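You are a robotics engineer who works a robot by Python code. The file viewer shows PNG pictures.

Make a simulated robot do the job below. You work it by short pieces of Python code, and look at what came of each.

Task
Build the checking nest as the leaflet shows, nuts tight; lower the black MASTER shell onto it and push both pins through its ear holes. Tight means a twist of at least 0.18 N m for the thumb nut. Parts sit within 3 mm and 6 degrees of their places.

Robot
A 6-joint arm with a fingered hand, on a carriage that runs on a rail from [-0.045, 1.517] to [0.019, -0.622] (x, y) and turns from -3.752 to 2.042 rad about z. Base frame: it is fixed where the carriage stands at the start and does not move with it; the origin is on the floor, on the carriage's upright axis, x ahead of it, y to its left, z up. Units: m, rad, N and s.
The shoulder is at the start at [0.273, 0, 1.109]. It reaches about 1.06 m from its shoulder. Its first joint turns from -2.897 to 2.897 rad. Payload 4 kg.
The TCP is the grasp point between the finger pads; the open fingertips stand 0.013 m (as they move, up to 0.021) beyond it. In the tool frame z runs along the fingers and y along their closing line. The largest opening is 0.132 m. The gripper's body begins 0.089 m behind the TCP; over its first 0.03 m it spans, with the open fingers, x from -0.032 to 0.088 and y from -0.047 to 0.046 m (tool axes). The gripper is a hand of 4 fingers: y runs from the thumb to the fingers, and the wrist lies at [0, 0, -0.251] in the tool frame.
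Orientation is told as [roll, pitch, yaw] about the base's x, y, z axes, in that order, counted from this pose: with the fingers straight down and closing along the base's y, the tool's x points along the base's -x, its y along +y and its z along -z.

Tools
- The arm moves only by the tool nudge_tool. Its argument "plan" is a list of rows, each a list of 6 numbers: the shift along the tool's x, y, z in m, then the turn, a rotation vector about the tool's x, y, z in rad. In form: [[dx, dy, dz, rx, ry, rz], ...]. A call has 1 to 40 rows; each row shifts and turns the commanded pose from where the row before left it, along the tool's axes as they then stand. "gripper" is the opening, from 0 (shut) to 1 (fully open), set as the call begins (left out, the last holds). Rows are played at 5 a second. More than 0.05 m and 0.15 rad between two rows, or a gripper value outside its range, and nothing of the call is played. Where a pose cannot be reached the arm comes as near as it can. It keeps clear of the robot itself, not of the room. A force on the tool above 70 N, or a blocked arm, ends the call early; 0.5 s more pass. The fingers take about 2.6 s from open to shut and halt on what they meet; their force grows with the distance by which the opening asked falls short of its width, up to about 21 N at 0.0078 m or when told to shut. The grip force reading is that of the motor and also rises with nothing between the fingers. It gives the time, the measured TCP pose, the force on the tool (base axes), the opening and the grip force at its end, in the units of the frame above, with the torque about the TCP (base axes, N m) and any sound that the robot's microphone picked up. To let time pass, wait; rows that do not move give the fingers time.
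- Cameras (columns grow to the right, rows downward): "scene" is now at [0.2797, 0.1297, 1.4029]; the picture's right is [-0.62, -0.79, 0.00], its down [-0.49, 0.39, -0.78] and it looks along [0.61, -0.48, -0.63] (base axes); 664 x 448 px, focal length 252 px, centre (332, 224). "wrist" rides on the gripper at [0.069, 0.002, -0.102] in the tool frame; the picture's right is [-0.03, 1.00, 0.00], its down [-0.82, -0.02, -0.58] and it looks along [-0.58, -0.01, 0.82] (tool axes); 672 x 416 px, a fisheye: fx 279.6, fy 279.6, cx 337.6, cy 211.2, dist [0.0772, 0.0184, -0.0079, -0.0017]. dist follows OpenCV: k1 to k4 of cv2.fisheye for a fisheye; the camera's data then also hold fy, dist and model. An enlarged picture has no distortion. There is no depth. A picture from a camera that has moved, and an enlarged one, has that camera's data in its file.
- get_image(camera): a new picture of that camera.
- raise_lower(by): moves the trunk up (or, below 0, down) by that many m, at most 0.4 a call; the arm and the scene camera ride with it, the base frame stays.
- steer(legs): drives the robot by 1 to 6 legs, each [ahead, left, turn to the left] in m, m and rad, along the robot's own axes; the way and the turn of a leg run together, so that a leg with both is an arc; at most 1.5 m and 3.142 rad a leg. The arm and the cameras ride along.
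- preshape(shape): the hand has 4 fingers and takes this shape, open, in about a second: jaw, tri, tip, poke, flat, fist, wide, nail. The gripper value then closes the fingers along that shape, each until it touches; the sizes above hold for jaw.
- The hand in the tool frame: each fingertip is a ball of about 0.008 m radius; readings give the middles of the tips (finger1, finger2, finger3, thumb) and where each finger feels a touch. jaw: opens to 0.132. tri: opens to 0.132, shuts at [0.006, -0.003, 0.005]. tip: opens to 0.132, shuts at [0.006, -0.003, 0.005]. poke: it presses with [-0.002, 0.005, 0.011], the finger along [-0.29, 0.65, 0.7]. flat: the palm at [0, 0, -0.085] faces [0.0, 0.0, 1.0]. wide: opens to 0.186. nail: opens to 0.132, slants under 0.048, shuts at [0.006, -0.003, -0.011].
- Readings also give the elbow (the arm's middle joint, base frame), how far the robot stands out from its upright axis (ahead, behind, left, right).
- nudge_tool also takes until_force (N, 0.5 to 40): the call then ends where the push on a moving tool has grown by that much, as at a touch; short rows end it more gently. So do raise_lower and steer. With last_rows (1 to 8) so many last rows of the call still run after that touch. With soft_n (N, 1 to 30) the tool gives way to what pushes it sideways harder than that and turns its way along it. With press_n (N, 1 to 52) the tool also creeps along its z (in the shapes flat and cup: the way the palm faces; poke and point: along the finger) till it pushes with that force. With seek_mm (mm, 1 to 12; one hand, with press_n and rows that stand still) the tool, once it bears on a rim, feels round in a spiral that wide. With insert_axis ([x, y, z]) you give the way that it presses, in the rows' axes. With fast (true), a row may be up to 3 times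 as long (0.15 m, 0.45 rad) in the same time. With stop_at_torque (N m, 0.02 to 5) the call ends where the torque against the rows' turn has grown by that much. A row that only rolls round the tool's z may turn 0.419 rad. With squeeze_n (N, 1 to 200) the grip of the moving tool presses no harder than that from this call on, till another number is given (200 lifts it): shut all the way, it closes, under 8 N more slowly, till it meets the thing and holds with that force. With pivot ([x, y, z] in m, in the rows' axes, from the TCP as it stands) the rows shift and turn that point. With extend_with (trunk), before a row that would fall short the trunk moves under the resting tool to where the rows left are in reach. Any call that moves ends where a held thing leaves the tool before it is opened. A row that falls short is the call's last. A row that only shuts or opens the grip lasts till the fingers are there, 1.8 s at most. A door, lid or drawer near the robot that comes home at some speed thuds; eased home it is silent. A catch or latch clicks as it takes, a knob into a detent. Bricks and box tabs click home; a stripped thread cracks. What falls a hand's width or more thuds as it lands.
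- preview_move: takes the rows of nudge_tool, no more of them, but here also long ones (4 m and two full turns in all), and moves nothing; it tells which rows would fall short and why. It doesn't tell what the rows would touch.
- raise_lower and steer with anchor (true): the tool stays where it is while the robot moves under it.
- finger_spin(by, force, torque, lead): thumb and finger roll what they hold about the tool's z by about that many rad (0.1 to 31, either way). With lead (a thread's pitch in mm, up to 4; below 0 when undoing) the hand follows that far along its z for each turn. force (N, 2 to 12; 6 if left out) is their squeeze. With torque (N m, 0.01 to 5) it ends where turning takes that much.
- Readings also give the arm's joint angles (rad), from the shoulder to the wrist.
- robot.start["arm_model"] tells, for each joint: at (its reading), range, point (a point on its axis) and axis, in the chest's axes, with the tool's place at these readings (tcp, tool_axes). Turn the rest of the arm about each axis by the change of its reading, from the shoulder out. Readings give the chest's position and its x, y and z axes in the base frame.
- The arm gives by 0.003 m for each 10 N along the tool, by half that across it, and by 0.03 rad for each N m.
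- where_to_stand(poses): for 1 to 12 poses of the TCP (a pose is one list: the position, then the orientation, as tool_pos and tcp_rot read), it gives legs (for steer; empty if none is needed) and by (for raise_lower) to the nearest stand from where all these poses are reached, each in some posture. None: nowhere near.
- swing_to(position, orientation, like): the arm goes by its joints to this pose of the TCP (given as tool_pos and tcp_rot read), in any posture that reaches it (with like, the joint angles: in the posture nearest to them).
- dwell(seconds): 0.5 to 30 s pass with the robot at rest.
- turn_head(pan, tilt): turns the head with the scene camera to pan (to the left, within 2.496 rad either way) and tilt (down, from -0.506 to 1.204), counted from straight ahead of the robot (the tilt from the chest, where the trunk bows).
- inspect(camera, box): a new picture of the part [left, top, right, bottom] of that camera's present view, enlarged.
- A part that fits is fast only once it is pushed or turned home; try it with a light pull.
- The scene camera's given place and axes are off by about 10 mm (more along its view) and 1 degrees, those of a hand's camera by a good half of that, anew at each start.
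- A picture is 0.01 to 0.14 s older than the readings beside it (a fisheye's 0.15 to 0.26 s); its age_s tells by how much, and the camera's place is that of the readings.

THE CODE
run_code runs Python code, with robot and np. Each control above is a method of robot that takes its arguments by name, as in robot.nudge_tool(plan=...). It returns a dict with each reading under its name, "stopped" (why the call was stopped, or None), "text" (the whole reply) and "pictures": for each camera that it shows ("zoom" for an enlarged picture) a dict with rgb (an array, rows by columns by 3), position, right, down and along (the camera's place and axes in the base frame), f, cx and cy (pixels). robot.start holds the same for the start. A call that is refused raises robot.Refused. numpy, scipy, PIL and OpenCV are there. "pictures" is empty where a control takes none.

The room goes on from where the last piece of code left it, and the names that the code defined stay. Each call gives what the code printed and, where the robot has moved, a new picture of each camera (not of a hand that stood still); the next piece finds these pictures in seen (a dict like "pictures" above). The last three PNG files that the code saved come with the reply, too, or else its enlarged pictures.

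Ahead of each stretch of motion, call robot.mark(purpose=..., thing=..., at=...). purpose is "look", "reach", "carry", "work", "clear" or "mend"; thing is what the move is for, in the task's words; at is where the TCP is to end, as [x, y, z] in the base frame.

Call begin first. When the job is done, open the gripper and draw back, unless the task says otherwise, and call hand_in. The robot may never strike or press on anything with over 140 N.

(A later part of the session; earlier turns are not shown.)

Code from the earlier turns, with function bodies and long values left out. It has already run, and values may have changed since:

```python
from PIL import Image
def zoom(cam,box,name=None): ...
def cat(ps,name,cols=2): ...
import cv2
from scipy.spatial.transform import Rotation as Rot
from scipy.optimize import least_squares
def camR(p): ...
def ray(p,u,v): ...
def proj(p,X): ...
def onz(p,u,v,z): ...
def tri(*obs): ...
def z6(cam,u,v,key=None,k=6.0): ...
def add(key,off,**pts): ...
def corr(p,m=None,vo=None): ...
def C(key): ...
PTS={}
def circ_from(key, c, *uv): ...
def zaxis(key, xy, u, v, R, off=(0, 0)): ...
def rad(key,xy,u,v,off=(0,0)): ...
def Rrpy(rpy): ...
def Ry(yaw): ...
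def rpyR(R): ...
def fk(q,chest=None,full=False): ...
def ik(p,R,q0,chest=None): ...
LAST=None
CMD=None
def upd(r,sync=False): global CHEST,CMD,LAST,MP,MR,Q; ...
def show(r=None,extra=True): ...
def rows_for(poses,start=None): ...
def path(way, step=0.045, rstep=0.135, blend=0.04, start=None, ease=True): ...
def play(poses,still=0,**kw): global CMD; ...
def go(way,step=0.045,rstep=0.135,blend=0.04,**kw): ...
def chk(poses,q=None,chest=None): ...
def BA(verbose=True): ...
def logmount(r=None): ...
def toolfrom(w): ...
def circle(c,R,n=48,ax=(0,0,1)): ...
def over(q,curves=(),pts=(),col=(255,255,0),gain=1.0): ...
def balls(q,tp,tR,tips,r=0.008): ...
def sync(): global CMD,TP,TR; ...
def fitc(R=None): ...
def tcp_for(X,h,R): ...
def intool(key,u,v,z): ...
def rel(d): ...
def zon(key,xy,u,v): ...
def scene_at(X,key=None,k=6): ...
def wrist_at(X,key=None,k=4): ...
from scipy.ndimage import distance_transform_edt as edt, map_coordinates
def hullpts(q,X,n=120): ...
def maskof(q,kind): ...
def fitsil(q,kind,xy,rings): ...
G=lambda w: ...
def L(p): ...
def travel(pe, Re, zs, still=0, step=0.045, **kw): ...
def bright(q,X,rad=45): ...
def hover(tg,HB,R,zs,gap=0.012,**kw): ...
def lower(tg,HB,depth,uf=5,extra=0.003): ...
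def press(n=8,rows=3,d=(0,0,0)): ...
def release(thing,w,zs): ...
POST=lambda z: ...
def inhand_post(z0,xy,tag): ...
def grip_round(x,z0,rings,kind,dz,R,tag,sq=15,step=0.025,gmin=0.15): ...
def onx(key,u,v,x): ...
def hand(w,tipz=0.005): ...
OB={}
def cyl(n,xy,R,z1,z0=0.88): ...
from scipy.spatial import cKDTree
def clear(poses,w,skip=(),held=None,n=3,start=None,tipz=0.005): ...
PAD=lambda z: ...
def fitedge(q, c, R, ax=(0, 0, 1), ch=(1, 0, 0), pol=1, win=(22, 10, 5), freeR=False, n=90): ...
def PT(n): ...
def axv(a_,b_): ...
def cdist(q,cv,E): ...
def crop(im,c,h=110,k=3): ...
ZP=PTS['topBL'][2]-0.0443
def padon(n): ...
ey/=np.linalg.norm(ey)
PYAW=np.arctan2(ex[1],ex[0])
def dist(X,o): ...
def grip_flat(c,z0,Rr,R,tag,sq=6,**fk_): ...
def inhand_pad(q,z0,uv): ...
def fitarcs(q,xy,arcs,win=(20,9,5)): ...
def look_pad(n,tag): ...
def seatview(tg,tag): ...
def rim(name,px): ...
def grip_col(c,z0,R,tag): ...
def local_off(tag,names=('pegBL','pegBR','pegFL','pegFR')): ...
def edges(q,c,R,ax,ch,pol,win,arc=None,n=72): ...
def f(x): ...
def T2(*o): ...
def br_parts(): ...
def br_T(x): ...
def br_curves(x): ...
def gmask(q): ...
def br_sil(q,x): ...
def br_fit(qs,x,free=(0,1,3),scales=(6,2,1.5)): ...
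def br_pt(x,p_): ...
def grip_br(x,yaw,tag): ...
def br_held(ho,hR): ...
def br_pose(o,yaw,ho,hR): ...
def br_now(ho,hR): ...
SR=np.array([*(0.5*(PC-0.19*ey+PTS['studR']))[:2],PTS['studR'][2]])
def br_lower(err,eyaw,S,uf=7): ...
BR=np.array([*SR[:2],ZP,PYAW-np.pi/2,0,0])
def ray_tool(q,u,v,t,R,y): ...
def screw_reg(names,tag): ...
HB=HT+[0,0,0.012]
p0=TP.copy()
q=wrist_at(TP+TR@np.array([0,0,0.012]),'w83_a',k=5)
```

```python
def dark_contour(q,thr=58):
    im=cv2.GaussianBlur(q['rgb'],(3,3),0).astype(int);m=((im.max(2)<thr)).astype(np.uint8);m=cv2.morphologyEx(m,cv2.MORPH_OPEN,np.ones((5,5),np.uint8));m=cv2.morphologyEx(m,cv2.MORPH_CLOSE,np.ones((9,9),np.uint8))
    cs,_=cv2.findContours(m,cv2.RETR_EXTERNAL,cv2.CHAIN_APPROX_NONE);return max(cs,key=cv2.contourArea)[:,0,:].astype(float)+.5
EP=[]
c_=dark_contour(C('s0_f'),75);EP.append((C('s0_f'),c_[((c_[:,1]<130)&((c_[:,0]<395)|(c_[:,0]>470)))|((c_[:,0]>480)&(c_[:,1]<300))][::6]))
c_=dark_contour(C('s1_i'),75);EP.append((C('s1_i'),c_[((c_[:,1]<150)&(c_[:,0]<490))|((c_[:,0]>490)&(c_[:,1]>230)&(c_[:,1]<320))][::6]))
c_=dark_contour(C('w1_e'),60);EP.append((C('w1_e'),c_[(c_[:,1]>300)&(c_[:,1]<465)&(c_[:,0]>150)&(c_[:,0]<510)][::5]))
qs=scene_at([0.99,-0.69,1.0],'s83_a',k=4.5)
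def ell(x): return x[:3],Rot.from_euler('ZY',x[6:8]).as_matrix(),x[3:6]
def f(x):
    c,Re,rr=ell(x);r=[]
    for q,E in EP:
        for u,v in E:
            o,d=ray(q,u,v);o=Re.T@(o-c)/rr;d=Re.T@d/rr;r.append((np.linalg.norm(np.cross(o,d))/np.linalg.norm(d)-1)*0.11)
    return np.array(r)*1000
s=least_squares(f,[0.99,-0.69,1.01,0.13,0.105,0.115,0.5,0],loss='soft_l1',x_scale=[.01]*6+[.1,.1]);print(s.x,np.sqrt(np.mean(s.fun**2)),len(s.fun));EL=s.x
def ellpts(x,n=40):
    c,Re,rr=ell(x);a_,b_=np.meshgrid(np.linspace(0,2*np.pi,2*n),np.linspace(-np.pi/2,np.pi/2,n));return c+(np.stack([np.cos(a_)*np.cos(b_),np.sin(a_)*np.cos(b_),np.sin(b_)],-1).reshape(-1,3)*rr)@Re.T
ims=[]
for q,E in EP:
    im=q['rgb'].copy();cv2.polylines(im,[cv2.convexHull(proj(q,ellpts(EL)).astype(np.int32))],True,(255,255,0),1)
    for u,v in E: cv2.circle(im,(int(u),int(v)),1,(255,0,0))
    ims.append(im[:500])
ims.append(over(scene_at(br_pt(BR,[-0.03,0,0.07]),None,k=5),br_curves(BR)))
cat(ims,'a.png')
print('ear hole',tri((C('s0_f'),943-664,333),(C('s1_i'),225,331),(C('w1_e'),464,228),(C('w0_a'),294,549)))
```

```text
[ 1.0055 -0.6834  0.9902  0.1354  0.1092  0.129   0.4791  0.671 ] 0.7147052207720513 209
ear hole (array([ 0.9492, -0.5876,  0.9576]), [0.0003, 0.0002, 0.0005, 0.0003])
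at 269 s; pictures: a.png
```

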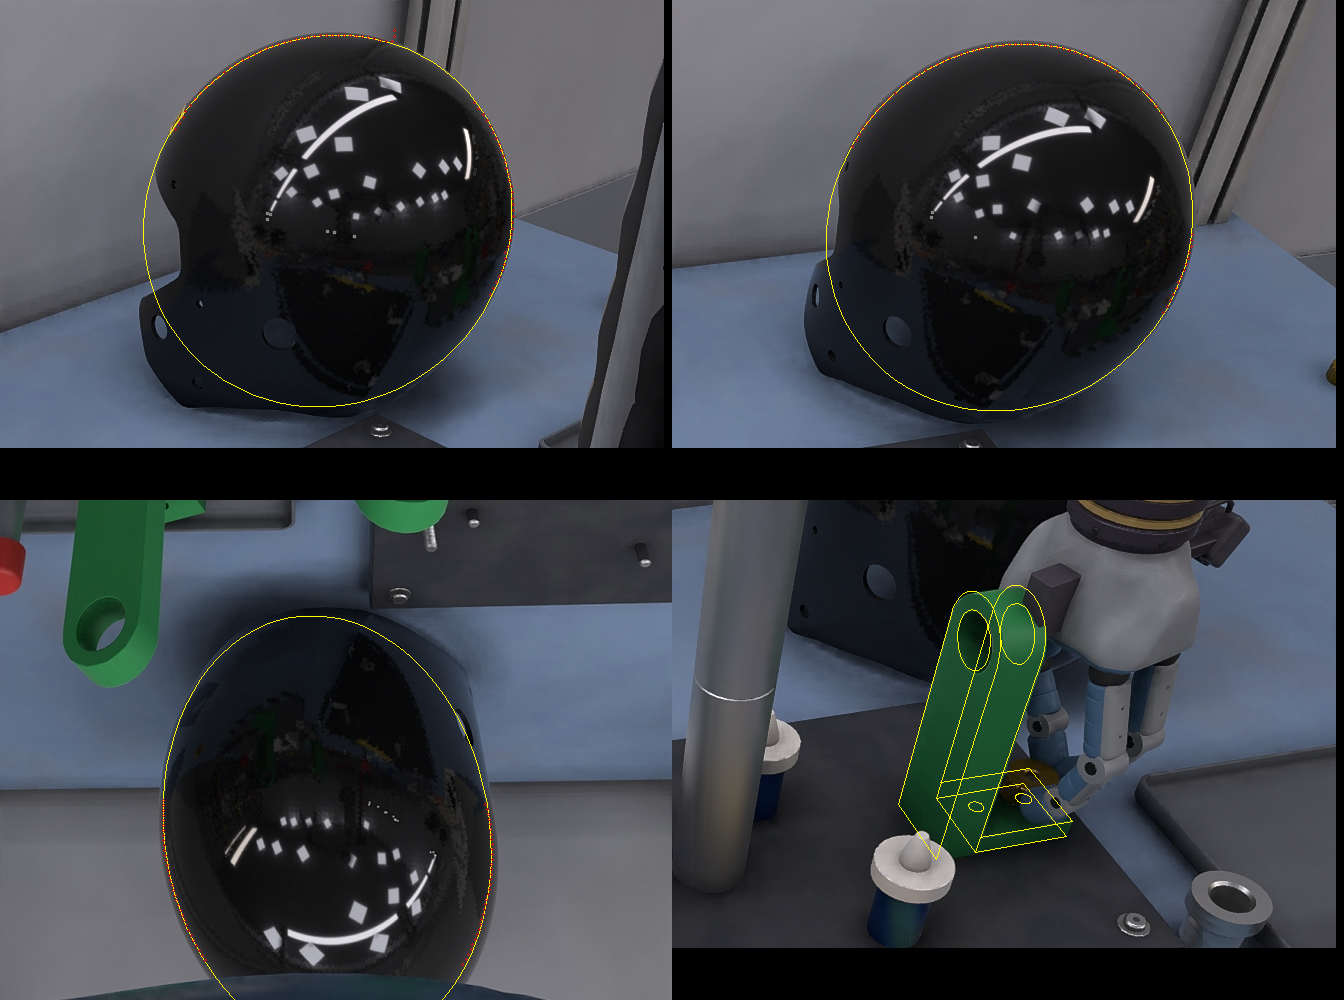

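```python
ELb=EL.copy();ELb[3:6]+=0.003;OB['shell']=('p',cKDTree(ellpts(ELb,60)))
R=Ry(PYAW+np.pi/2);AX=np.array([*(SR[:2]+[-0.0015,-0.0012]),ZP+0.0115+0.0044+0.012]);FT=np.array([-0.018,-0.025,0.0145]);RO=0.0105
out=-ey
pe=tcp_for(AX+RO*out+[0,0,0.004],FT,R)
robot.mark(purpose='mend',thing='thumb nut 1',at=L(pe))
ps=[(TP.copy(),TR.copy())]+path([(TP+[0,0,0.016],TR),(pe,R)],step=0.015,blend=0.005);print(clear(ps[2:],0.03,skip=('studR',)))
play(ps,gripper=G(0.03));sync()
play([rel([0,0,-z]) for z in(0.003,0.006,0.008)],until_force=2.5);show();sync();print(TP+TR@FT-AX)
q=wrist_at(AX,'w84_a',k=3.5);c,Rr,g=fitedge(q,AX,0.0148,ch=(1,0,-1),win=(25,10,4));print(c-AX,g)
Image.fromarray(over(q,[circle(c,0.0148)],[TP+TR@FT],gain=1.3)[60:600]).save('a.png')
```

```text
[('brR', 0.007), ('brR_foot', 0.02), ('bush1', 0.032)]
t 272.1 pos [0.762, -0.6479, 0.9402] rot [0.004, -0.001, 1.596] F [0.3, 0.7, 0.7] T [0.04, -0.04, 0.01] w 0.0311 ff 0.2 stop: stopped in row 3: the force on the tool changed by as much as was asked; the commanded pose now lies on the row's line, as far along as the tool got
    fingertips: [[0.0184, 0.023, 0.0047], [-0.0179, 0.0226, 0.005], [-0.0178, -0.0226, 0.0052], [0.0176, -0.0229, 0.005]]
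    touch: [-, -, [-0.0196, -0.0226, 0.0139], -]
    joint angles: [0.49, 0.524, 0.0, 1.857, -0.002, 0.764, 2.623]
    joints allow a turn about the tool's z of: [0.349, -5.585]
    stopped in row 3: the force on the tool changed by as much as was asked; the commanded pose now lies on the row's line, as far along as the tool got
[-0.0013 -0.0111  0.0028]
[-0.0011 -0.      0.    ] 0.43333333333333335
at 272 s; pictures: scene, wrist, a.png
```

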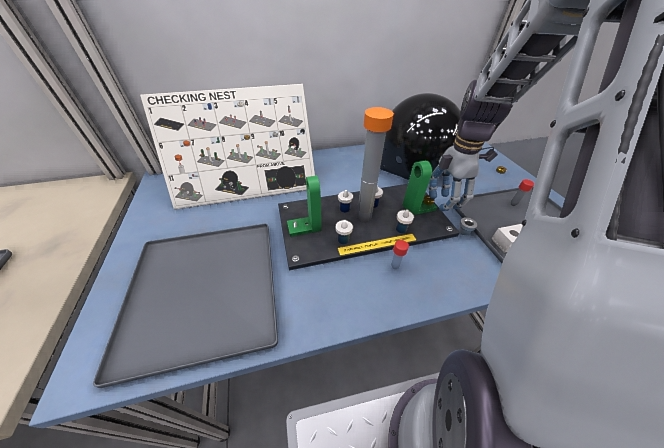

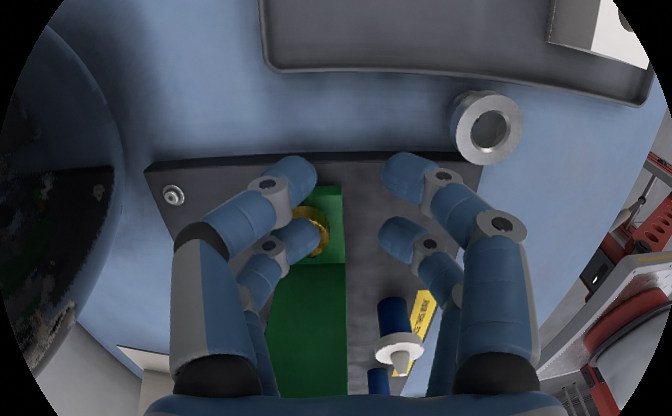

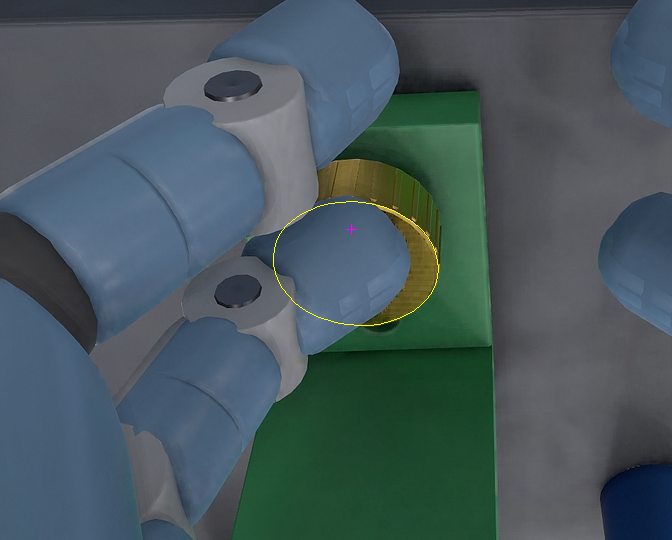

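```python
q=C('w84_a');qs_=wrist_at(PTS['screwBR'],None,k=6);c_,Rr,g=fitedge(qs_,PTS['screwBR']-[0,0,0.003],0.0082,ch=(1,1,1),win=(30,12,5));print(c_-PTS['screwBR'],g)
ob=[(q,(481,183),br_pt(BR,[0.017,-0.024,0.0115])),(q,(479,151),br_pt(BR,[0.017,-0.024,0])),(q,(492,408),br_pt(BR,[-0.04,-0.024,0.0115])),(qs_,proj(qs_,c_)[0],PTS['screwBR']-[0,0,0.003])]
s=least_squares(lambda d:np.concatenate([proj(q_,X+d)[0]-uv for q_,uv,X in ob]),np.zeros(3),x_scale=.001);print(s.x,np.round(s.fun,1))
FT=np.array([-0.018,-0.0228,0.014]);zt=(TP+TR@FT)[2]
xy,g,cv=fitarcs(q,AX,[(zt-0.012,0.0148,1.0,(1,-0.5,-0.5),1)],win=(12,6));print('nut foot',xy-SR[:2],g,zt,(TP+TR@FT)[:2]-SR[:2])
Image.fromarray(over(q,cv+[circle([*xy,zt],0.0148)],gain=1.3)[180:460,200:560]).resize((720,560)).save('a.png')
```

```text
[-0.0027 -0.0023 -0.003 ] 0.8666666666666667
[-0.0018 -0.0022 -0.0013] [ 2.3  4.2  3.7  3.7 -5.6 -3.5 -0.9 -3.8]
nut foot [-0.0027 -0.0039] 0.7741935483870968 0.9264713182159514 [-0.005  -0.0124]
at 272 s; pictures: a.png
```

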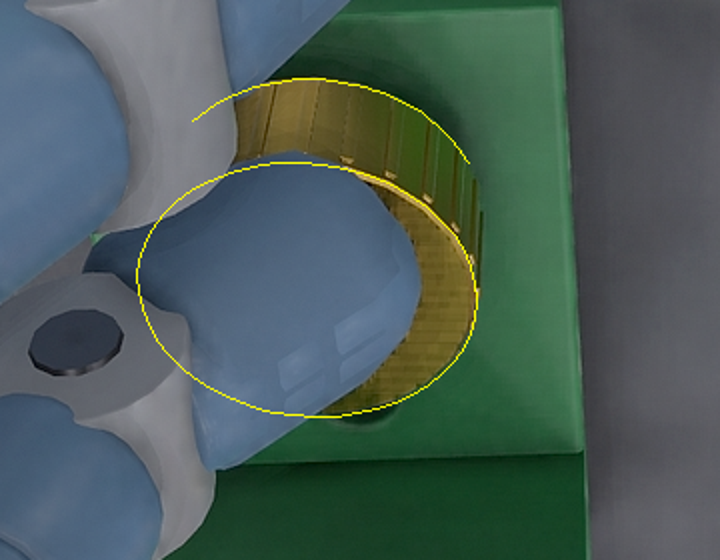

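```python
def orbit(ax,turns,ro=0.0105,n=16,F=4):
    f0=TP+TR@FT;a0=np.arctan2(f0[1]-ax[1],f0[0]-ax[0]);ps=[]
    for i in range(1,int(round(turns*n))+1):
        a_=a0-2*np.pi*i/n;ps.append((np.array([ax[0]+ro*np.cos(a_),ax[1]+ro*np.sin(a_),f0[2]])-TR@FT,TR.copy()))
    z0=TP[2];play(ps,press_n=F);sync();print('sank',round(z0-TP[2],4),'finger vs axis',(TP+TR@FT)[:2]-ax[:2],'F',LAST['contact_force'],'touch',LAST.get('touch'),LAST['stopped'],[l for l in LAST['text'].split('\n') if 'sound' in l or 'hear' in l])
AX[:2]=SR[:2]+[-0.0022,-0.0026]
robot.mark(purpose='work',thing='thumb nut 1',at=L(TP-[0,0,0.004]))
orbit(AX,2)
q=wrist_at(AX,'w85_a',k=6);q0=C('w84_a')
cat([over(q,gain=1.3)[100:548],over(scene_at(AX,'s85_a'),gain=1.3)],'a.png')
```

```text
sank -0.0013 finger vs axis [ 0.     -0.0101] F [0.7, 0.0, 4.1] touch [None, None, [-0.0199, -0.0303, 0.0161], None] None []
at 279 s; pictures: scene, wrist, a.png
```

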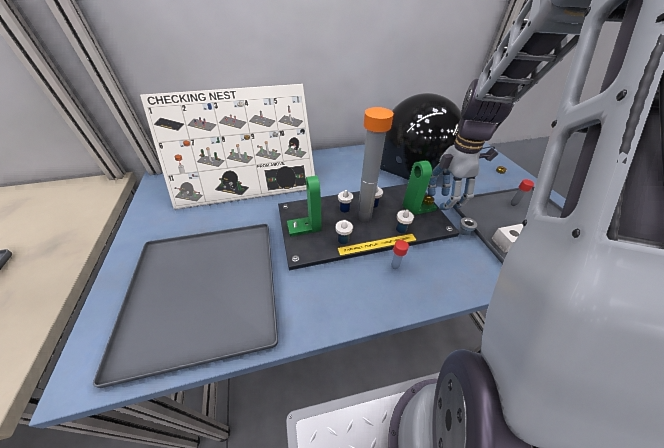

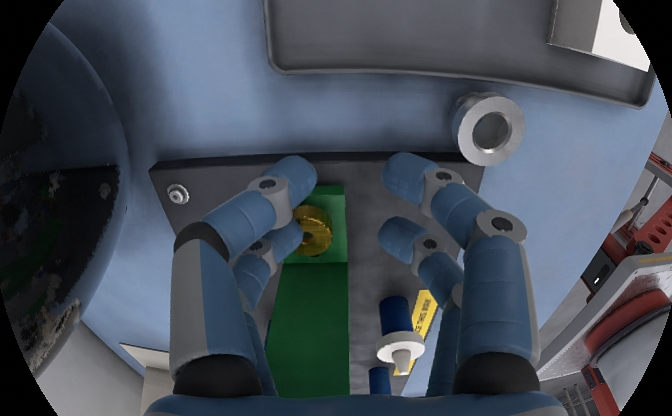

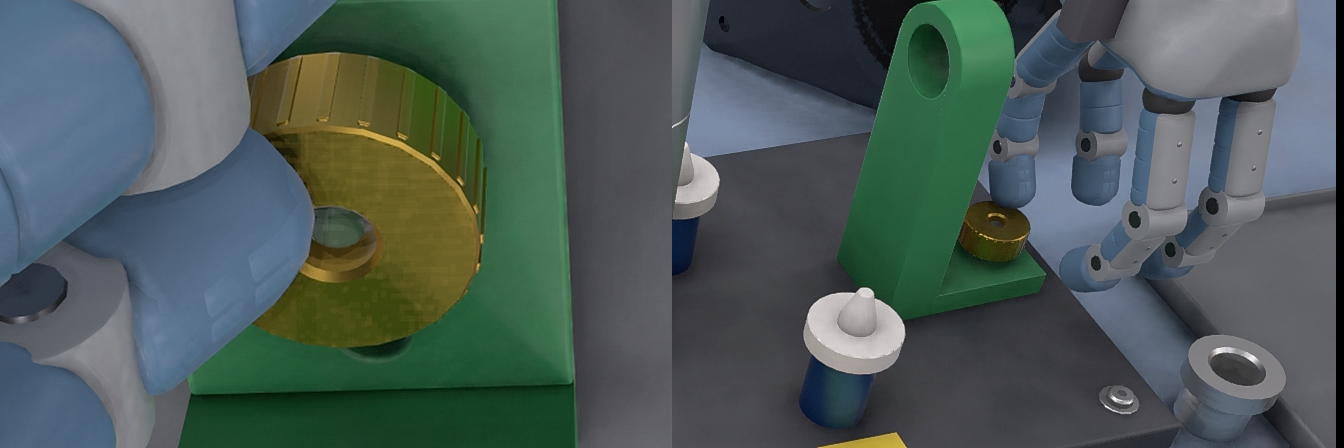

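```python
def studdepth(q,hole_uv,stud_uv,zt):
    c=onz(q,*hole_uv,zt);c,Rr,g=fitedge(q,c,0.0051,pol=0,win=(6,3));o,d=ray(q,*stud_uv);t=(c[:2]-o[:2])@d[:2]/(d[:2]@d[:2]);z=(o+t*d)[2]
    c2,R2,g2=fitedge(q,onz(q,*stud_uv,z),0.003,pol=1,ch=(0,0,1),win=(6,3),freeR=True);uv=proj(q,c2)[0];o,d=ray(q,*uv);t=(c[:2]-o[:2])@d[:2]/(d[:2]@d[:2]);X=o+t*d
    print('stud top over nut top',round(X[2]-zt,4),'side',(X-c)[:2],round(g,2),round(g2,2),round(R2,4));return over(q,[circle(c,0.0051),circle(c2,R2)],gain=1.3)[int(uv[1])-90:int(uv[1])+110,int(uv[0])-100:int(uv[0])+100]
ims=[studdepth(C('w82_a'),(326,392),(326,374),0.9232),studdepth(C('w83_a'),(359,422),(358,404),0.9232),studdepth(C('w85_a'),(332,343),(343,326),0.9245)]
cat([cv2.resize(i,None,fx=2,fy=2) for i in ims],'a.png',3);print(LAST['fingertips'],LAST['finger_force'],LAST['torque'])
```

```text
stud top over nut top -0.0033 side [0.0001 0.    ] 0.91 1.0 0.003
stud top over nut top -0.003 side [0.0001 0.    ] 0.83 1.0 0.003
stud top over nut top -0.003 side [-0.0002  0.    ] 0.58 0.73 0.003
[[0.0184, 0.023, 0.0047], [-0.0179, 0.0226, 0.005], [-0.0178, -0.0299, 0.0067], [0.0176, -0.0229, 0.005]] 0.1 [0.06, -0.18, -0.06]
at 279 s; pictures: a.png
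```

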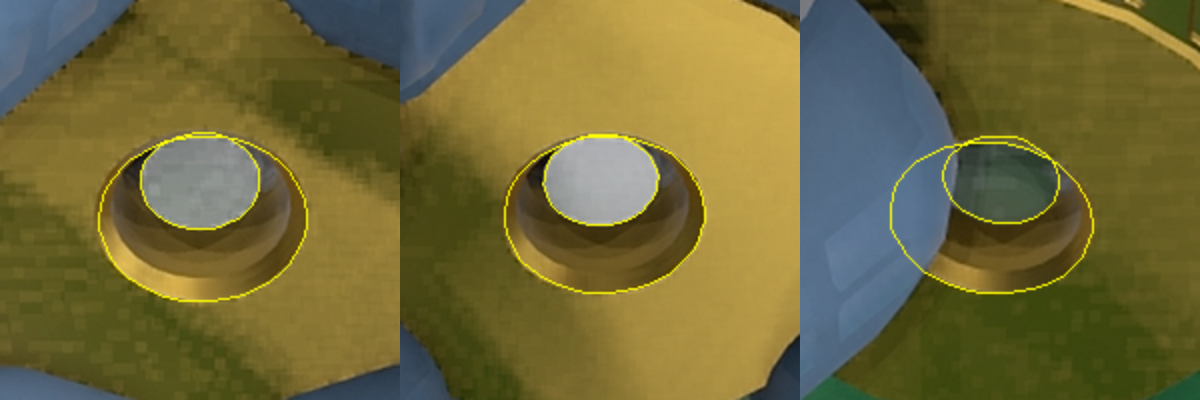

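```python
def knurl(q,xy,zt,ha=0.9):
    d=q['position'][:2]-xy;a0=np.arctan2(d[1],d[0]);t=a0+np.linspace(-ha,ha,400);im=q['rgb'].astype(float).mean(2);V=[]
    for z in np.linspace(zt-0.010,zt-0.003,8):
        uv=proj(q,np.stack([xy[0]+0.0149*np.cos(t),xy[1]+0.0149*np.sin(t),np.full(400,z)],1));V.append(map_coordinates(im,[uv[:,1]-.5,uv[:,0]-.5],order=1))
    v=np.mean(V,0);from scipy.ndimage import gaussian_filter1d as gf;e=abs(np.gradient(gf(v,1)));e-=e.mean();out=[]
    for n in range(16,37): c=np.sum(e*np.hanning(400)*np.exp(1j*n*t));out.append((abs(c),n,np.degrees(np.angle(c))/n%(360/n)))
    return [(round(a,1),n,round(p_,1)) for a,n,p_ in sorted(out)[::-1][:3]]
for k in('w84_a','w85_a'):
    q=C(k);xy,g,cv=fitarcs(q,AX,[(0.9242-0.012,0.0148,0.8,(1,-0.5,-0.5),1)],win=(25,12,6));print(k,xy,g,knurl(q,xy,0.9242,0.6))
```

```text
w84_a [ 0.7866 -0.6204] 0.8709677419354839 [(np.float64(43.1), 25, np.float64(8.9)), (np.float64(42.1), 26, np.float64(5.0)), (np.float64(41.5), 24, np.float64(13.2))]
w85_a [ 0.7879 -0.6203] 1.0 [(np.float64(55.7), 25, np.float64(9.6)), (np.float64(54.4), 24, np.float64(13.9)), (np.float64(54.0), 26, np.float64(5.6))]
at 279 s; pictures: none, as the robot has not moved
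```

```python
def hand(w,tipz=0.005):
    yt=w/2+0.008;yd=np.interp(w,[0,0.052,0.132],[0.026,0.048,0.072]);yp=np.interp(w,[0,0.052,0.132,0.186],[0.042,0.055,0.060,0.075]);S=[]
    for sx in(-1,1):
        for sy in(-1,1):
            J=np.array([[0.018*sx,sy*yt,tipz,0.009],[0.018*sx,sy*yd,-0.01,0.0105],[0.018*sx,sy*yp,-0.046,0.0125],[0.018*sx,sy*0.034,-0.095,0.013]])
            for a_,b_ in zip(J[:-1],J[1:]): S+=[a_+(b_-a_)*t for t in np.linspace(0,1,5)]
            for z in(-0.101,-0.113,-0.125,-0.14): S+=[[0.020*sx,yy*sy,z,0.012] for yy in(0,0.012,0.024,0.035)]+[[0.007*sx,0.035*sy,z,0.012]]
    S+=[[0.076,0.002,-0.112,0.023],[0.05,0,-0.115,0.012],[0.065,0,-0.135,0.012],[0,0,-0.165,0.043],[0,0,-0.195,0.043],[0,0,-0.251,0.07]]
    return np.array(S)
PV=np.array([-0.018,0,0.005]);NC=np.array([*SR[:2],0.9175]);Y0=PYAW+np.pi/2
for dy in(-0.7,-0.5,-0.25,0,0.3,0.5,0.6,0.7,0.8):
    R=Ry(Y0+dy);p_=NC-R@PV;print(dy,clear([(p_,R)],0.036,skip=('studR',),n=4),ik(p_,R,Q)[0][6].round(2))
```

```text
-0.7 [('brR_foot', 0.001), ('brR', 0.002), ('plate', 0.013), ('trayR', 0.038)] 3.0
-0.5 [('brR_foot', 0.001), ('brR', 0.01), ('plate', 0.013), ('trayR', 0.038)] 3.0
-0.25 [('brR_foot', 0.001), ('plate', 0.013), ('brR', 0.019), ('shell', 0.037)] 2.91
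0 [('brR_foot', 0.001), ('plate', 0.013), ('brR', 0.026), ('shell', 0.031)] 2.66
0.3 [('brR_foot', 0.001), ('plate', 0.013), ('brR', 0.017), ('shell', 0.03)] 2.36
0.5 [('brR_foot', 0.001), ('brR', 0.01), ('plate', 0.013), ('shell', 0.021)] 2.17
0.6 [('brR_foot', 0.001), ('brR', 0.007), ('shell', 0.013), ('plate', 0.013)] 2.07
0.7 [('brR_foot', 0.001), ('brR', 0.002), ('shell', 0.006), ('plate', 0.013)] 1.98
0.8 [('brR', -0.002), ('shell', 0.0), ('brR_foot', 0.001), ('plate', 0.013)] 1.88
at 279 s; pictures: none, as the robot has not moved
```

```python
NC=np.array([0.7873,-0.6200,0.9185]);R=Ry(Y0+0.45);pg=NC-R@PV
robot.mark(purpose='mend',thing='thumb nut 1',at=L(pg))
ps=path([(TP+[0,0,0.008],TR),(pg+[0,0,0.024],R),(pg,R)],step=0.015,blend=0.005);print(clear(ps,0.042,skip=('studR',)))
play(ps,gripper=G(0.042),squeeze_n=200);sync();show(extra=False)
q=wrist_at(NC,'w86_a',k=5);c,Rr,g=fitedge(q,[NC[0],NC[1],0.9242],0.0051,pol=0,win=(30,12,5));print('nut in tool',TR.T@(c-TP),g,knurl(q,c[:2],0.9242,0.6))
Image.fromarray(over(q,[circle(c,0.0051),circle(c,0.0148)],gain=1.3)[120:560]).save('a.png')
```

```text
[('brR_foot', 0.002), ('brR', 0.013), ('plate', 0.014)]
t 280.8 pos [0.7944, -0.6364, 0.9225] rot [0.009, -0.002, 2.052] F [0.2, -0.5, 3.6] T [0.1, -0.07, 0.02] w 0.042 ff 0.0 stop: None
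nut in tool [-0.0166 -0.0032 -0.002 ] 0.7888888888888889 [(np.float64(49.3), 25, np.float64(10.4)), (np.float64(48.9), 24, np.float64(13.7)), (np.float64(47.3), 26, np.float64(7.4))]
at 281 s; pictures: scene, wrist, a.png
```

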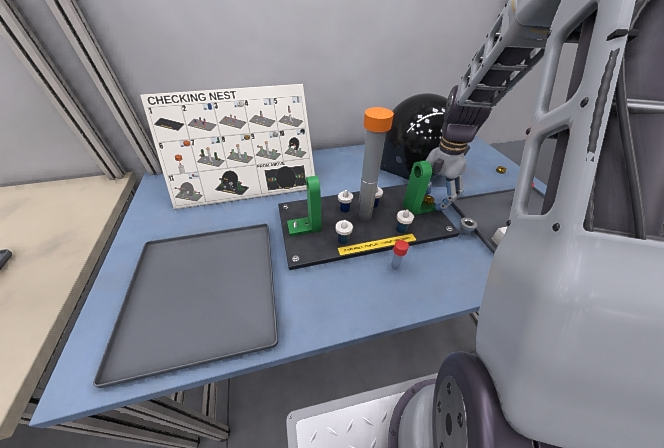

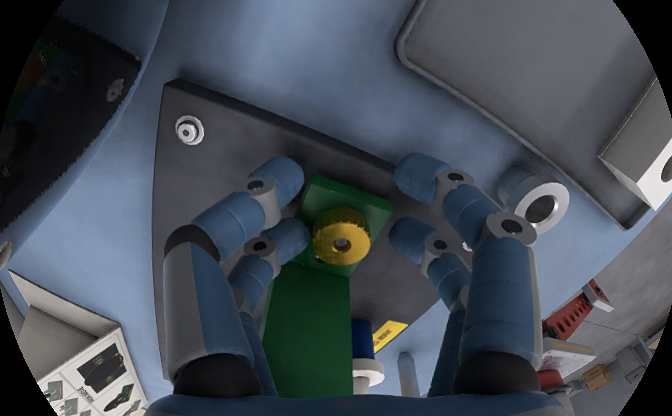

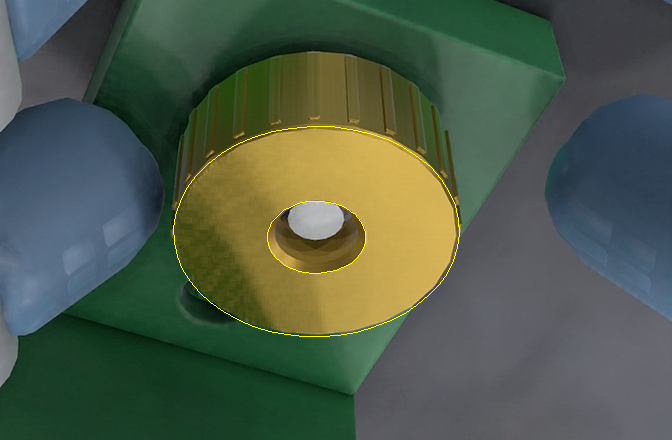

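```python
def turn_rows(piv,ang,n,dz=0.0):
    p,R=CMD;out=[]
    for i in range(1,n+1):
        Rz=Rot.from_rotvec([0,0,ang*i/n]).as_matrix();out.append((piv+Rz@(p-piv)+[0,0,dz*i/n],Rz@R))
    return out
R=Ry(Y0+0.45);NC=np.array([c[0],c[1],0.920]);play([(NC-R@PV,R)],still=1,gripper=0);sync();show()
robot.mark(purpose='work',thing='thumb nut 1',at=L(TP))
T_=np.array(LAST['fingertips']);piv=TP+TR@((T_[1]+T_[2])/2);print(piv-NC)
play(turn_rows(piv,-0.70,7,-0.0003),still=3,stop_at_torque=0.2);sync();show()
q=wrist_at(NC,'w87_a',k=5);c,Rr,g=fitedge(q,[NC[0],NC[1],0.9242],0.0051,pol=0,win=(30,12,5));print('nut in tool',TR.T@(c-TP),g,knurl(q,c[:2],0.9242,0.4))
Image.fromarray(over(q,[circle(c,0.0051)],gain=1.3)[120:560]).save('a.png')
```

```text
t 281.7 pos [0.7967, -0.6355, 0.9236] rot [0.003, 0.003, 2.045] F [-0.4, 0.4, -0.2] T [-0.02, 0.02, 0.02] w 0.027 ff 0.1 stop: None
    fingertips: [[0.0176, 0.0204, 0.0047], [-0.0182, 0.0213, 0.005], [-0.0176, -0.021, 0.0042], [0.0175, -0.0195, 0.0048]]
    touch: [-, [-0.0198, 0.0142, 0.004], [-0.0174, -0.0154, 0.0047], -]
    joint angles: [0.442, 0.59, 0.0, 1.789, -0.005, 0.759, 2.225]
    joints allow a turn about the tool's z of: [0.698, -5.236]
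[-0.0015  0.0004 -0.001 ]
t 284.6 pos [0.7858, -0.6366, 0.9229] rot [0.0, 0.007, 1.35] F [-0.2, -2.4, -0.4] T [-0.06, 0.02, 0.06] w 0.0079 ff 21.0 stop: None
    mean force: [-0.68, 0.27, -0.26]
    fingertips: [[0.0183, 0.0046, 0.0048], [-0.0178, 0.0188, 0.0047], [-0.018, -0.0188, 0.0043], [0.0183, -0.0036, 0.0039]]
    touch: [-, [-0.0174, 0.0139, 0.0048], [-0.0193, -0.0138, 0.0035], -]
    joint angles: [0.45, 0.572, 0.0, 1.826, -0.007, 0.742, 2.913]
    joints allow a turn about the tool's z of: [0.0, -5.934]
nut in tool [-0.0192  0.0004 -0.0007] 0.7 [(np.float64(48.8), 25, np.float64(9.2)), (np.float64(48.8), 26, np.float64(5.1)), (np.float64(47.9), 24, np.float64(13.6))]
at 285 s; pictures: scene, wrist, a.png
```

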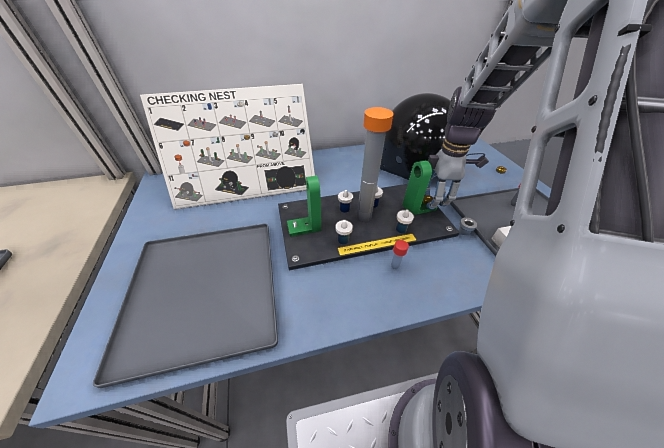

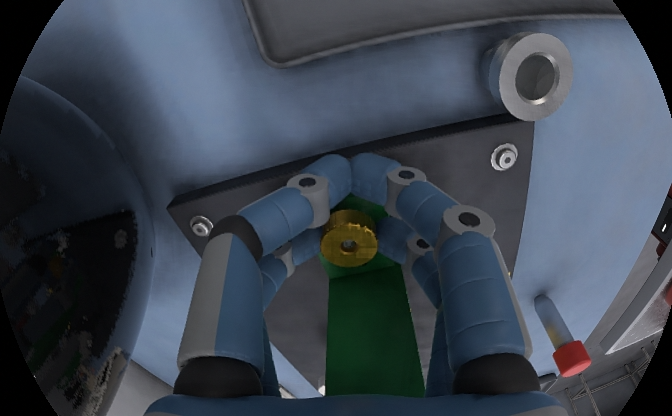

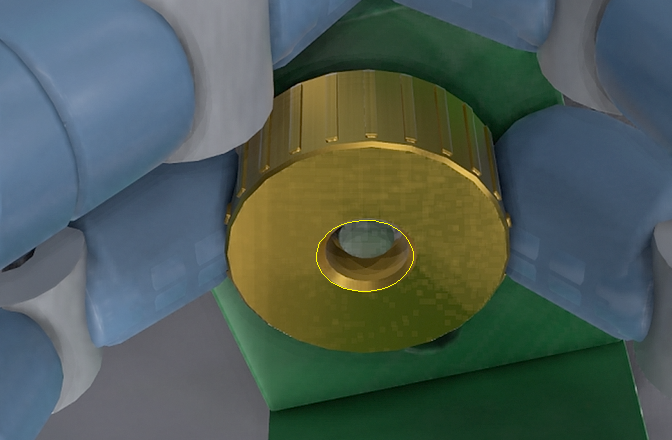

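```python
def nutlook(tag,zt,ha=0.45):
    q=wrist_at([NC[0],NC[1],zt-0.003],tag,k=6);c,Rr,g=fitedge(q,[NC[0],NC[1],zt],0.0148,ch=(1,-0.5,-0.5),pol=0,win=(30,12,5));c,Rr,g=fitedge(q,c,0.0051,pol=0,win=(8,4))
    d=q['position'][:2]-c[:2];t=np.arctan2(d[1],d[0])+np.linspace(-ha,ha,400);im=q['rgb'].astype(float).mean(2);V=[]
    for z in np.linspace(zt-0.010,zt-0.003,8):
        uv=proj(q,np.stack([c[0]+0.0149*np.cos(t),c[1]+0.0149*np.sin(t),np.full(400,z)],1));V.append(map_coordinates(im,[uv[:,1]-.5,uv[:,0]-.5],order=1))
    from scipy.ndimage import gaussian_filter1d as gf;e=abs(np.gradient(gf(np.mean(V,0),1)));e-=e.mean();ph=np.degrees(np.angle(np.sum(e*np.hanning(400)*np.exp(24j*t))))/24%15
    o,dd=ray(q,*proj(q,c)[0]);print('nut in tool',(TR.T@(c-TP)).round(4),'phase',round(ph,1),'yaw',round(np.degrees(rpyR(TR)[2]),1));return q,c
q,c=nutlook('w87_b',0.9242)
T_=np.array(LAST['fingertips']);piv=TP+TR@((T_[1]+T_[2])/2)
play(turn_rows(piv,-0.06,1));sync();show(extra=False)
q2,c2=nutlook('w88_a',0.9242)
cat([q['rgb'][130:500,120:560],q2['rgb'][130:500,120:560]],'a.png')
```

```text
nut in tool [-0.0192  0.0008 -0.0007] phase 14.8 yaw 77.4
t 287.6 pos [0.7835, -0.6367, 0.9238] rot [-0.001, 0.005, 1.291] F [-1.1, -3.6, 0.0] T [-0.02, 0.02, 0.06] w 0.0078 ff 20.6 stop: None
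nut in tool [-0.0181  0.0006 -0.0017] phase 11.5 yaw 74.0
at 288 s; pictures: scene, wrist, a.png
```

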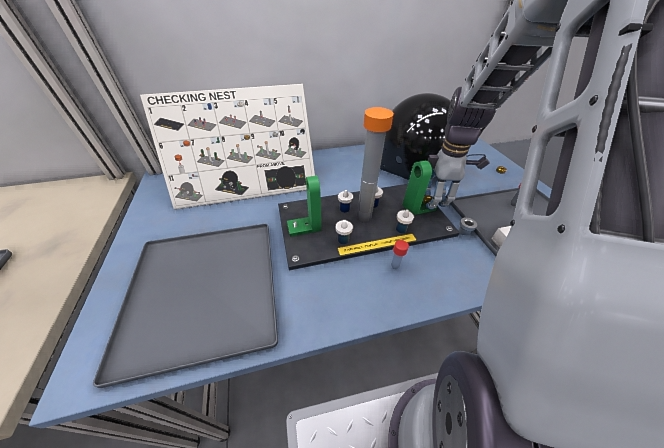

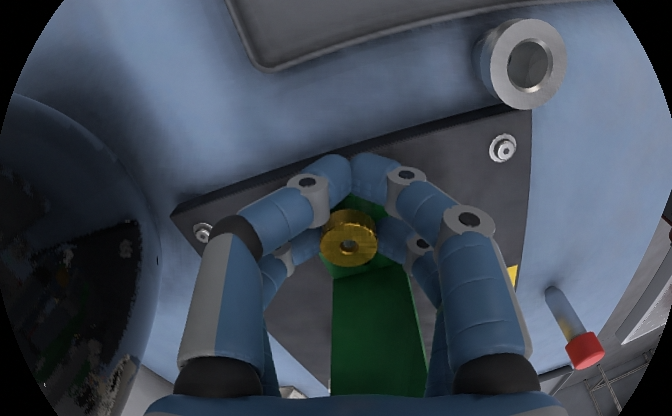

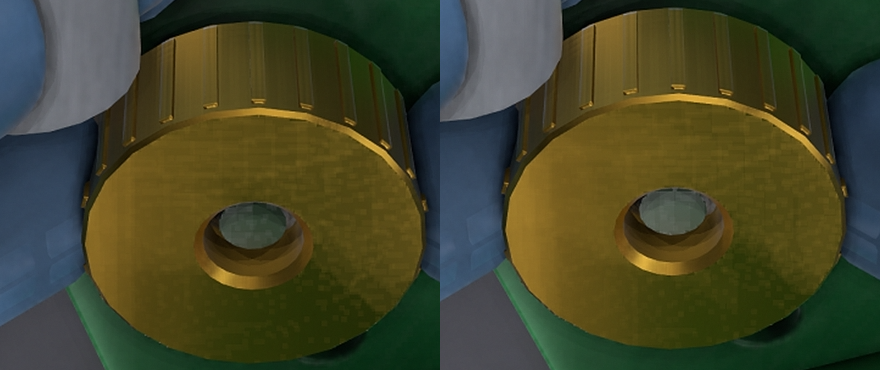

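```python
def sdepth(q,c,zt):
    # stud top: bright/flat disc inside the bore; search along the axis for the best edge fit
    best=None
    for dz in np.arange(-0.004,0.0045,0.0005):
        c2,R2,g2=fitedge(q,[c[0],c[1],zt+dz],0.003,pol=0,ch=(0,0.3,1),win=(3,2),n=40)
        im=cv2.GaussianBlur(q['rgb'][...,2].astype(np.float32),(0,0),1);ui=proj(q,circle(c2,0.0027,40));uo=proj(q,circle(c2,0.0033,40));sc=np.median(abs(map_coordinates(im,[ui[:,1]-.5,ui[:,0]-.5],order=1)-map_coordinates(im,[uo[:,1]-.5,uo[:,0]-.5],order=1)))
        if best is None or sc>best[0]: best=(sc,c2)
    o,d=ray(q,*proj(q,best[1])[0]);t=(c[:2]-o[:2])@d[:2]/(d[:2]@d[:2]);return (o+t*d)[2]-zt,best[1]
print('stud over nut top',sdepth(q2,c2,0.9242)[0])
def loop_ab(yt,n,first=False,ax=0.018,ay=0.0155,ang=50):
    A=np.radians(np.linspace(-ang,ang,6));out=[]
    for s_ in(1,-1):
        out+=[(s_*ax*np.sin(t),s_*(yt-ay*np.cos(t))) for t in A];out+=[(s_*0.0185,s_*0.0075),(s_*0.0185,-s_*0.0075)]
    return out*n
def roll_nut(NC,R,ztcp,n,w=0.032,lead=True,**kw):
    yt=w/2+0.008;ab=loop_ab(yt,n,**kw)
    if lead: ab=[(-0.010,0),(-0.0185,0.0075)]+ab
    ps=[(np.array([*(NC-R@(PV+[a_,b_,0]))[:2],ztcp]),R) for a_,b_ in ab]
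    play(ps);sync();print('F',LAST['contact_force'],LAST['stopped'],LAST['fingertips'],[l for l in LAST['text'].split('\n') if 'sound' in l or 'hear' in l])
R=Ry(Y0);NC=np.array([c2[0],c2[1],0.920]);ZN=0.925
play([],still=1,gripper=G(0.032));sync()
play([(np.array([*(NC-Ry(Y0-0.15)@PV)[:2],ZN]),Ry(Y0-0.15)),(np.array([*(NC-R@PV)[:2],ZN]),R)]);sync()
q,c=nutlook('w89_a',0.9242);NC[:2]=c[:2];print(TP)
roll_nut(NC,R,ZN,2)
q,c=nutlook('w90_a',0.923);dz,cs=sdepth(q,c,0.923);print('stud over nut top',dz,TP)
Image.fromarray(over(q,[circle(c,0.0051),circle(cs,0.003)],gain=1.3)[130:540,100:580]).save('a.png')
```

```text
stud over nut top -0.0029927158230037554
Traceback (most recent call last):
  File "code106", line 23, in <module>
    play([(np.array([*(NC-Ry(Y0-0.15)@PV)[:2],ZN]),Ry(Y0-0.15)),(np.array([*(NC-R@PV)[:2],ZN]),R)]);sync()
    ~~~~^^^^^^^^^^^^^^^^^^^^^^^^^^^^^^^^^^^^^^^^^^^^^^^^^^^^^^^^^^^^^^^^^^^^^^^^^^^^^^^^^^^^^^^^^^^
  File "code10", line 73, in play
    r=robot.nudge_tool(plan=rows[i:i+40],**kw)
Refused: row 1 steps farther than a row can; nothing moved
at 291 s; pictures: scene, wrist
```

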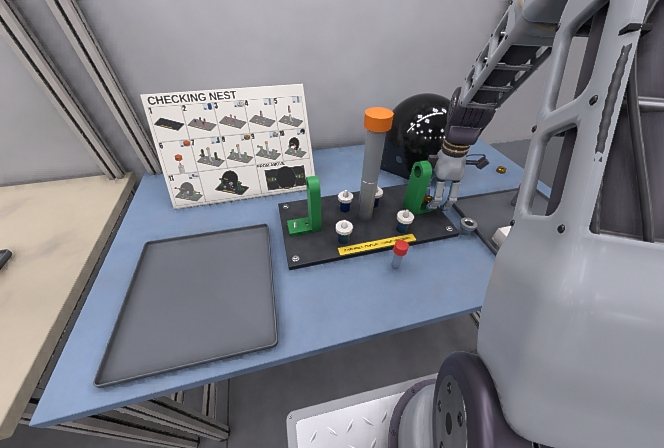

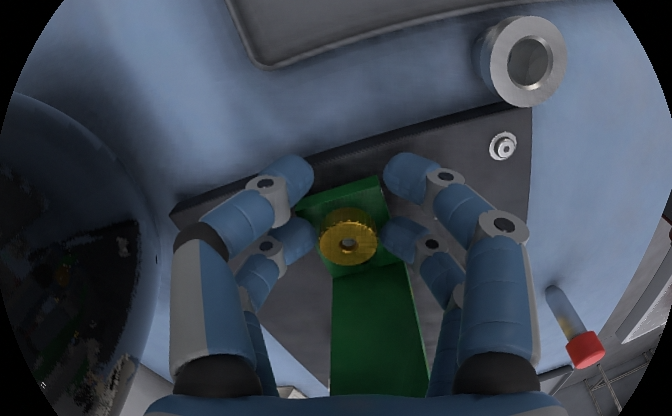

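```python
play([(np.array([*(NC-Ry(Y0+dy)@PV)[:2],ZN]),Ry(Y0+dy)) for dy in(-0.2,-0.1,0)]);sync()
q,c=nutlook('w89_a',0.9242);NC[:2]=c[:2];print(TP)
roll_nut(NC,R,ZN,2)
q,c=nutlook('w90_a',0.923);dz,cs=sdepth(q,c,0.923);print('stud over nut top',dz,TP)
Image.fromarray(over(q,[circle(c,0.0051),circle(cs,0.003)],gain=1.3)[130:540,100:580]).save('a.png')
```

```text
nut in tool [-0.0185 -0.0003  0.001 ] phase 12.4 yaw 91.6
[ 0.7888 -0.6385  0.9252]
F [0.2, -0.3, -0.9] None [[0.0181, 0.0241, 0.0049], [-0.0172, 0.0238, 0.0047], [-0.0172, -0.0216, 0.0035], [0.0184, -0.024, 0.0045]] []
nut in tool [-0.0382  0.0083  0.0029] phase 0.5 yaw 91.5
stud over nut top -0.0017504720186818368 [ 0.7973 -0.6554  0.9258]
at 299 s; pictures: scene, wrist, a.png
```

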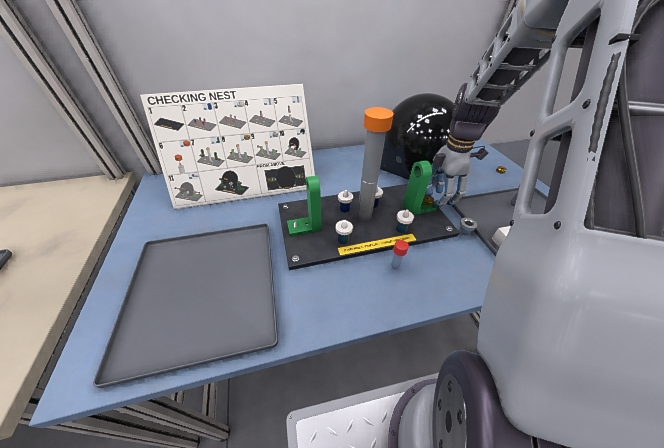

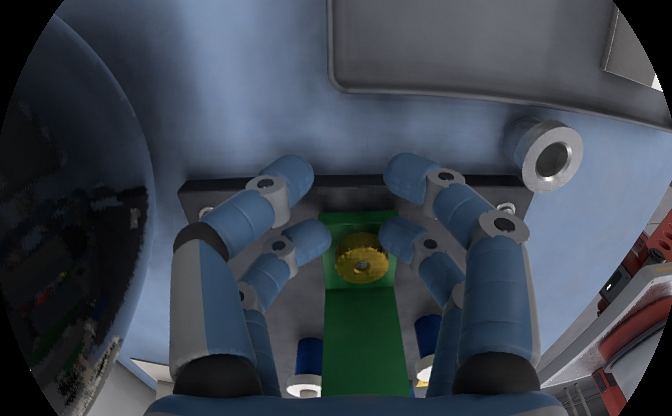

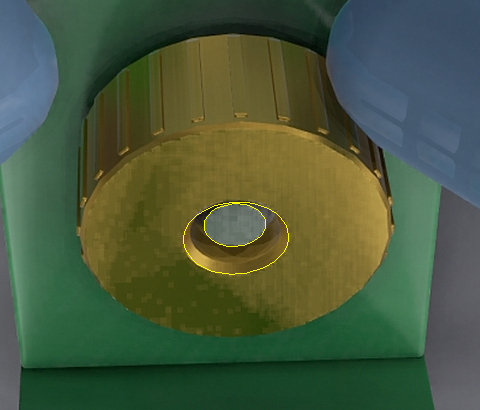

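```python
roll_nut(NC,R,ZN,5,lead=False)
q,c=nutlook('w91_a',0.920);dz,cs=sdepth(q,c,0.920);print('stud over nut top',dz,TP)
cat([over(q,[circle(c,0.0051),circle(cs,0.003)],gain=1.3)[130:540,100:580],cv2.resize(over(scene_at([*NC[:2],0.912],'s91_a'),gain=1.5)[124:324,212:452],None,fx=2,fy=2,interpolation=cv2.INTER_CUBIC)],'a.png')
```

```text
F [0.0, -0.3, -0.7] None [[0.0181, 0.0241, 0.0049], [-0.0183, 0.0225, 0.0052], [-0.0183, -0.0216, 0.0048], [0.0184, -0.024, 0.0045]] []
nut in tool [-0.0379  0.0071  0.0037] phase 7.3 yaw 91.8
stud over nut top 0.0012776991722183162 [ 0.796  -0.6573  0.9238]
at 316 s; pictures: scene, wrist, a.png
```

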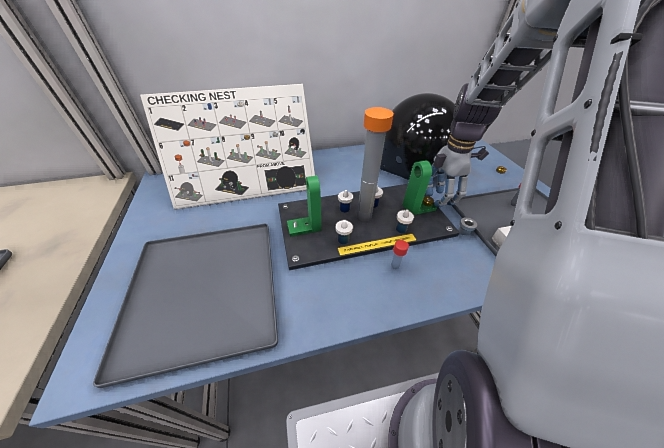

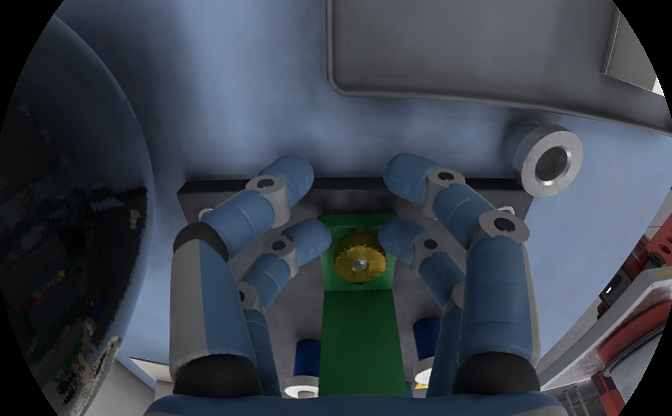

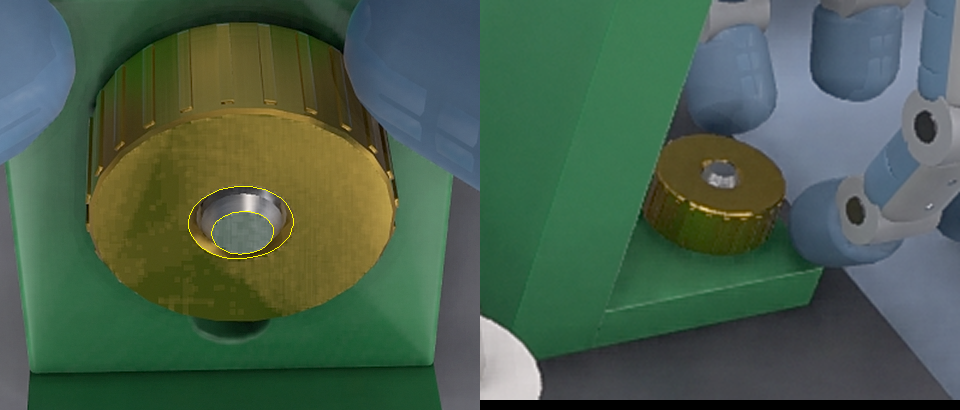

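```python
roll_nut(NC,R,ZN,2,lead=False)
q,c=nutlook('w92_a',0.919);dz,cs=sdepth(q,c,0.919);print('stud over nut top',dz,TP)
Image.fromarray(over(q,[circle(c,0.0051),circle(cs,0.003)],gain=1.3)[130:540,100:580]).save('a.png')
```

```text
F [-0.8, -0.2, 0.1] None [[0.0181, 0.0241, 0.0049], [-0.0181, 0.0242, 0.0053], [-0.0181, -0.0229, 0.0053], [0.0184, -0.024, 0.0045]] []
nut in tool [-0.0356  0.0082  0.0062] phase 3.5 yaw 91.7
stud over nut top 0.0020272204730193977 [ 0.7972 -0.6558  0.9252]
at 323 s; pictures: scene, wrist, a.png
```

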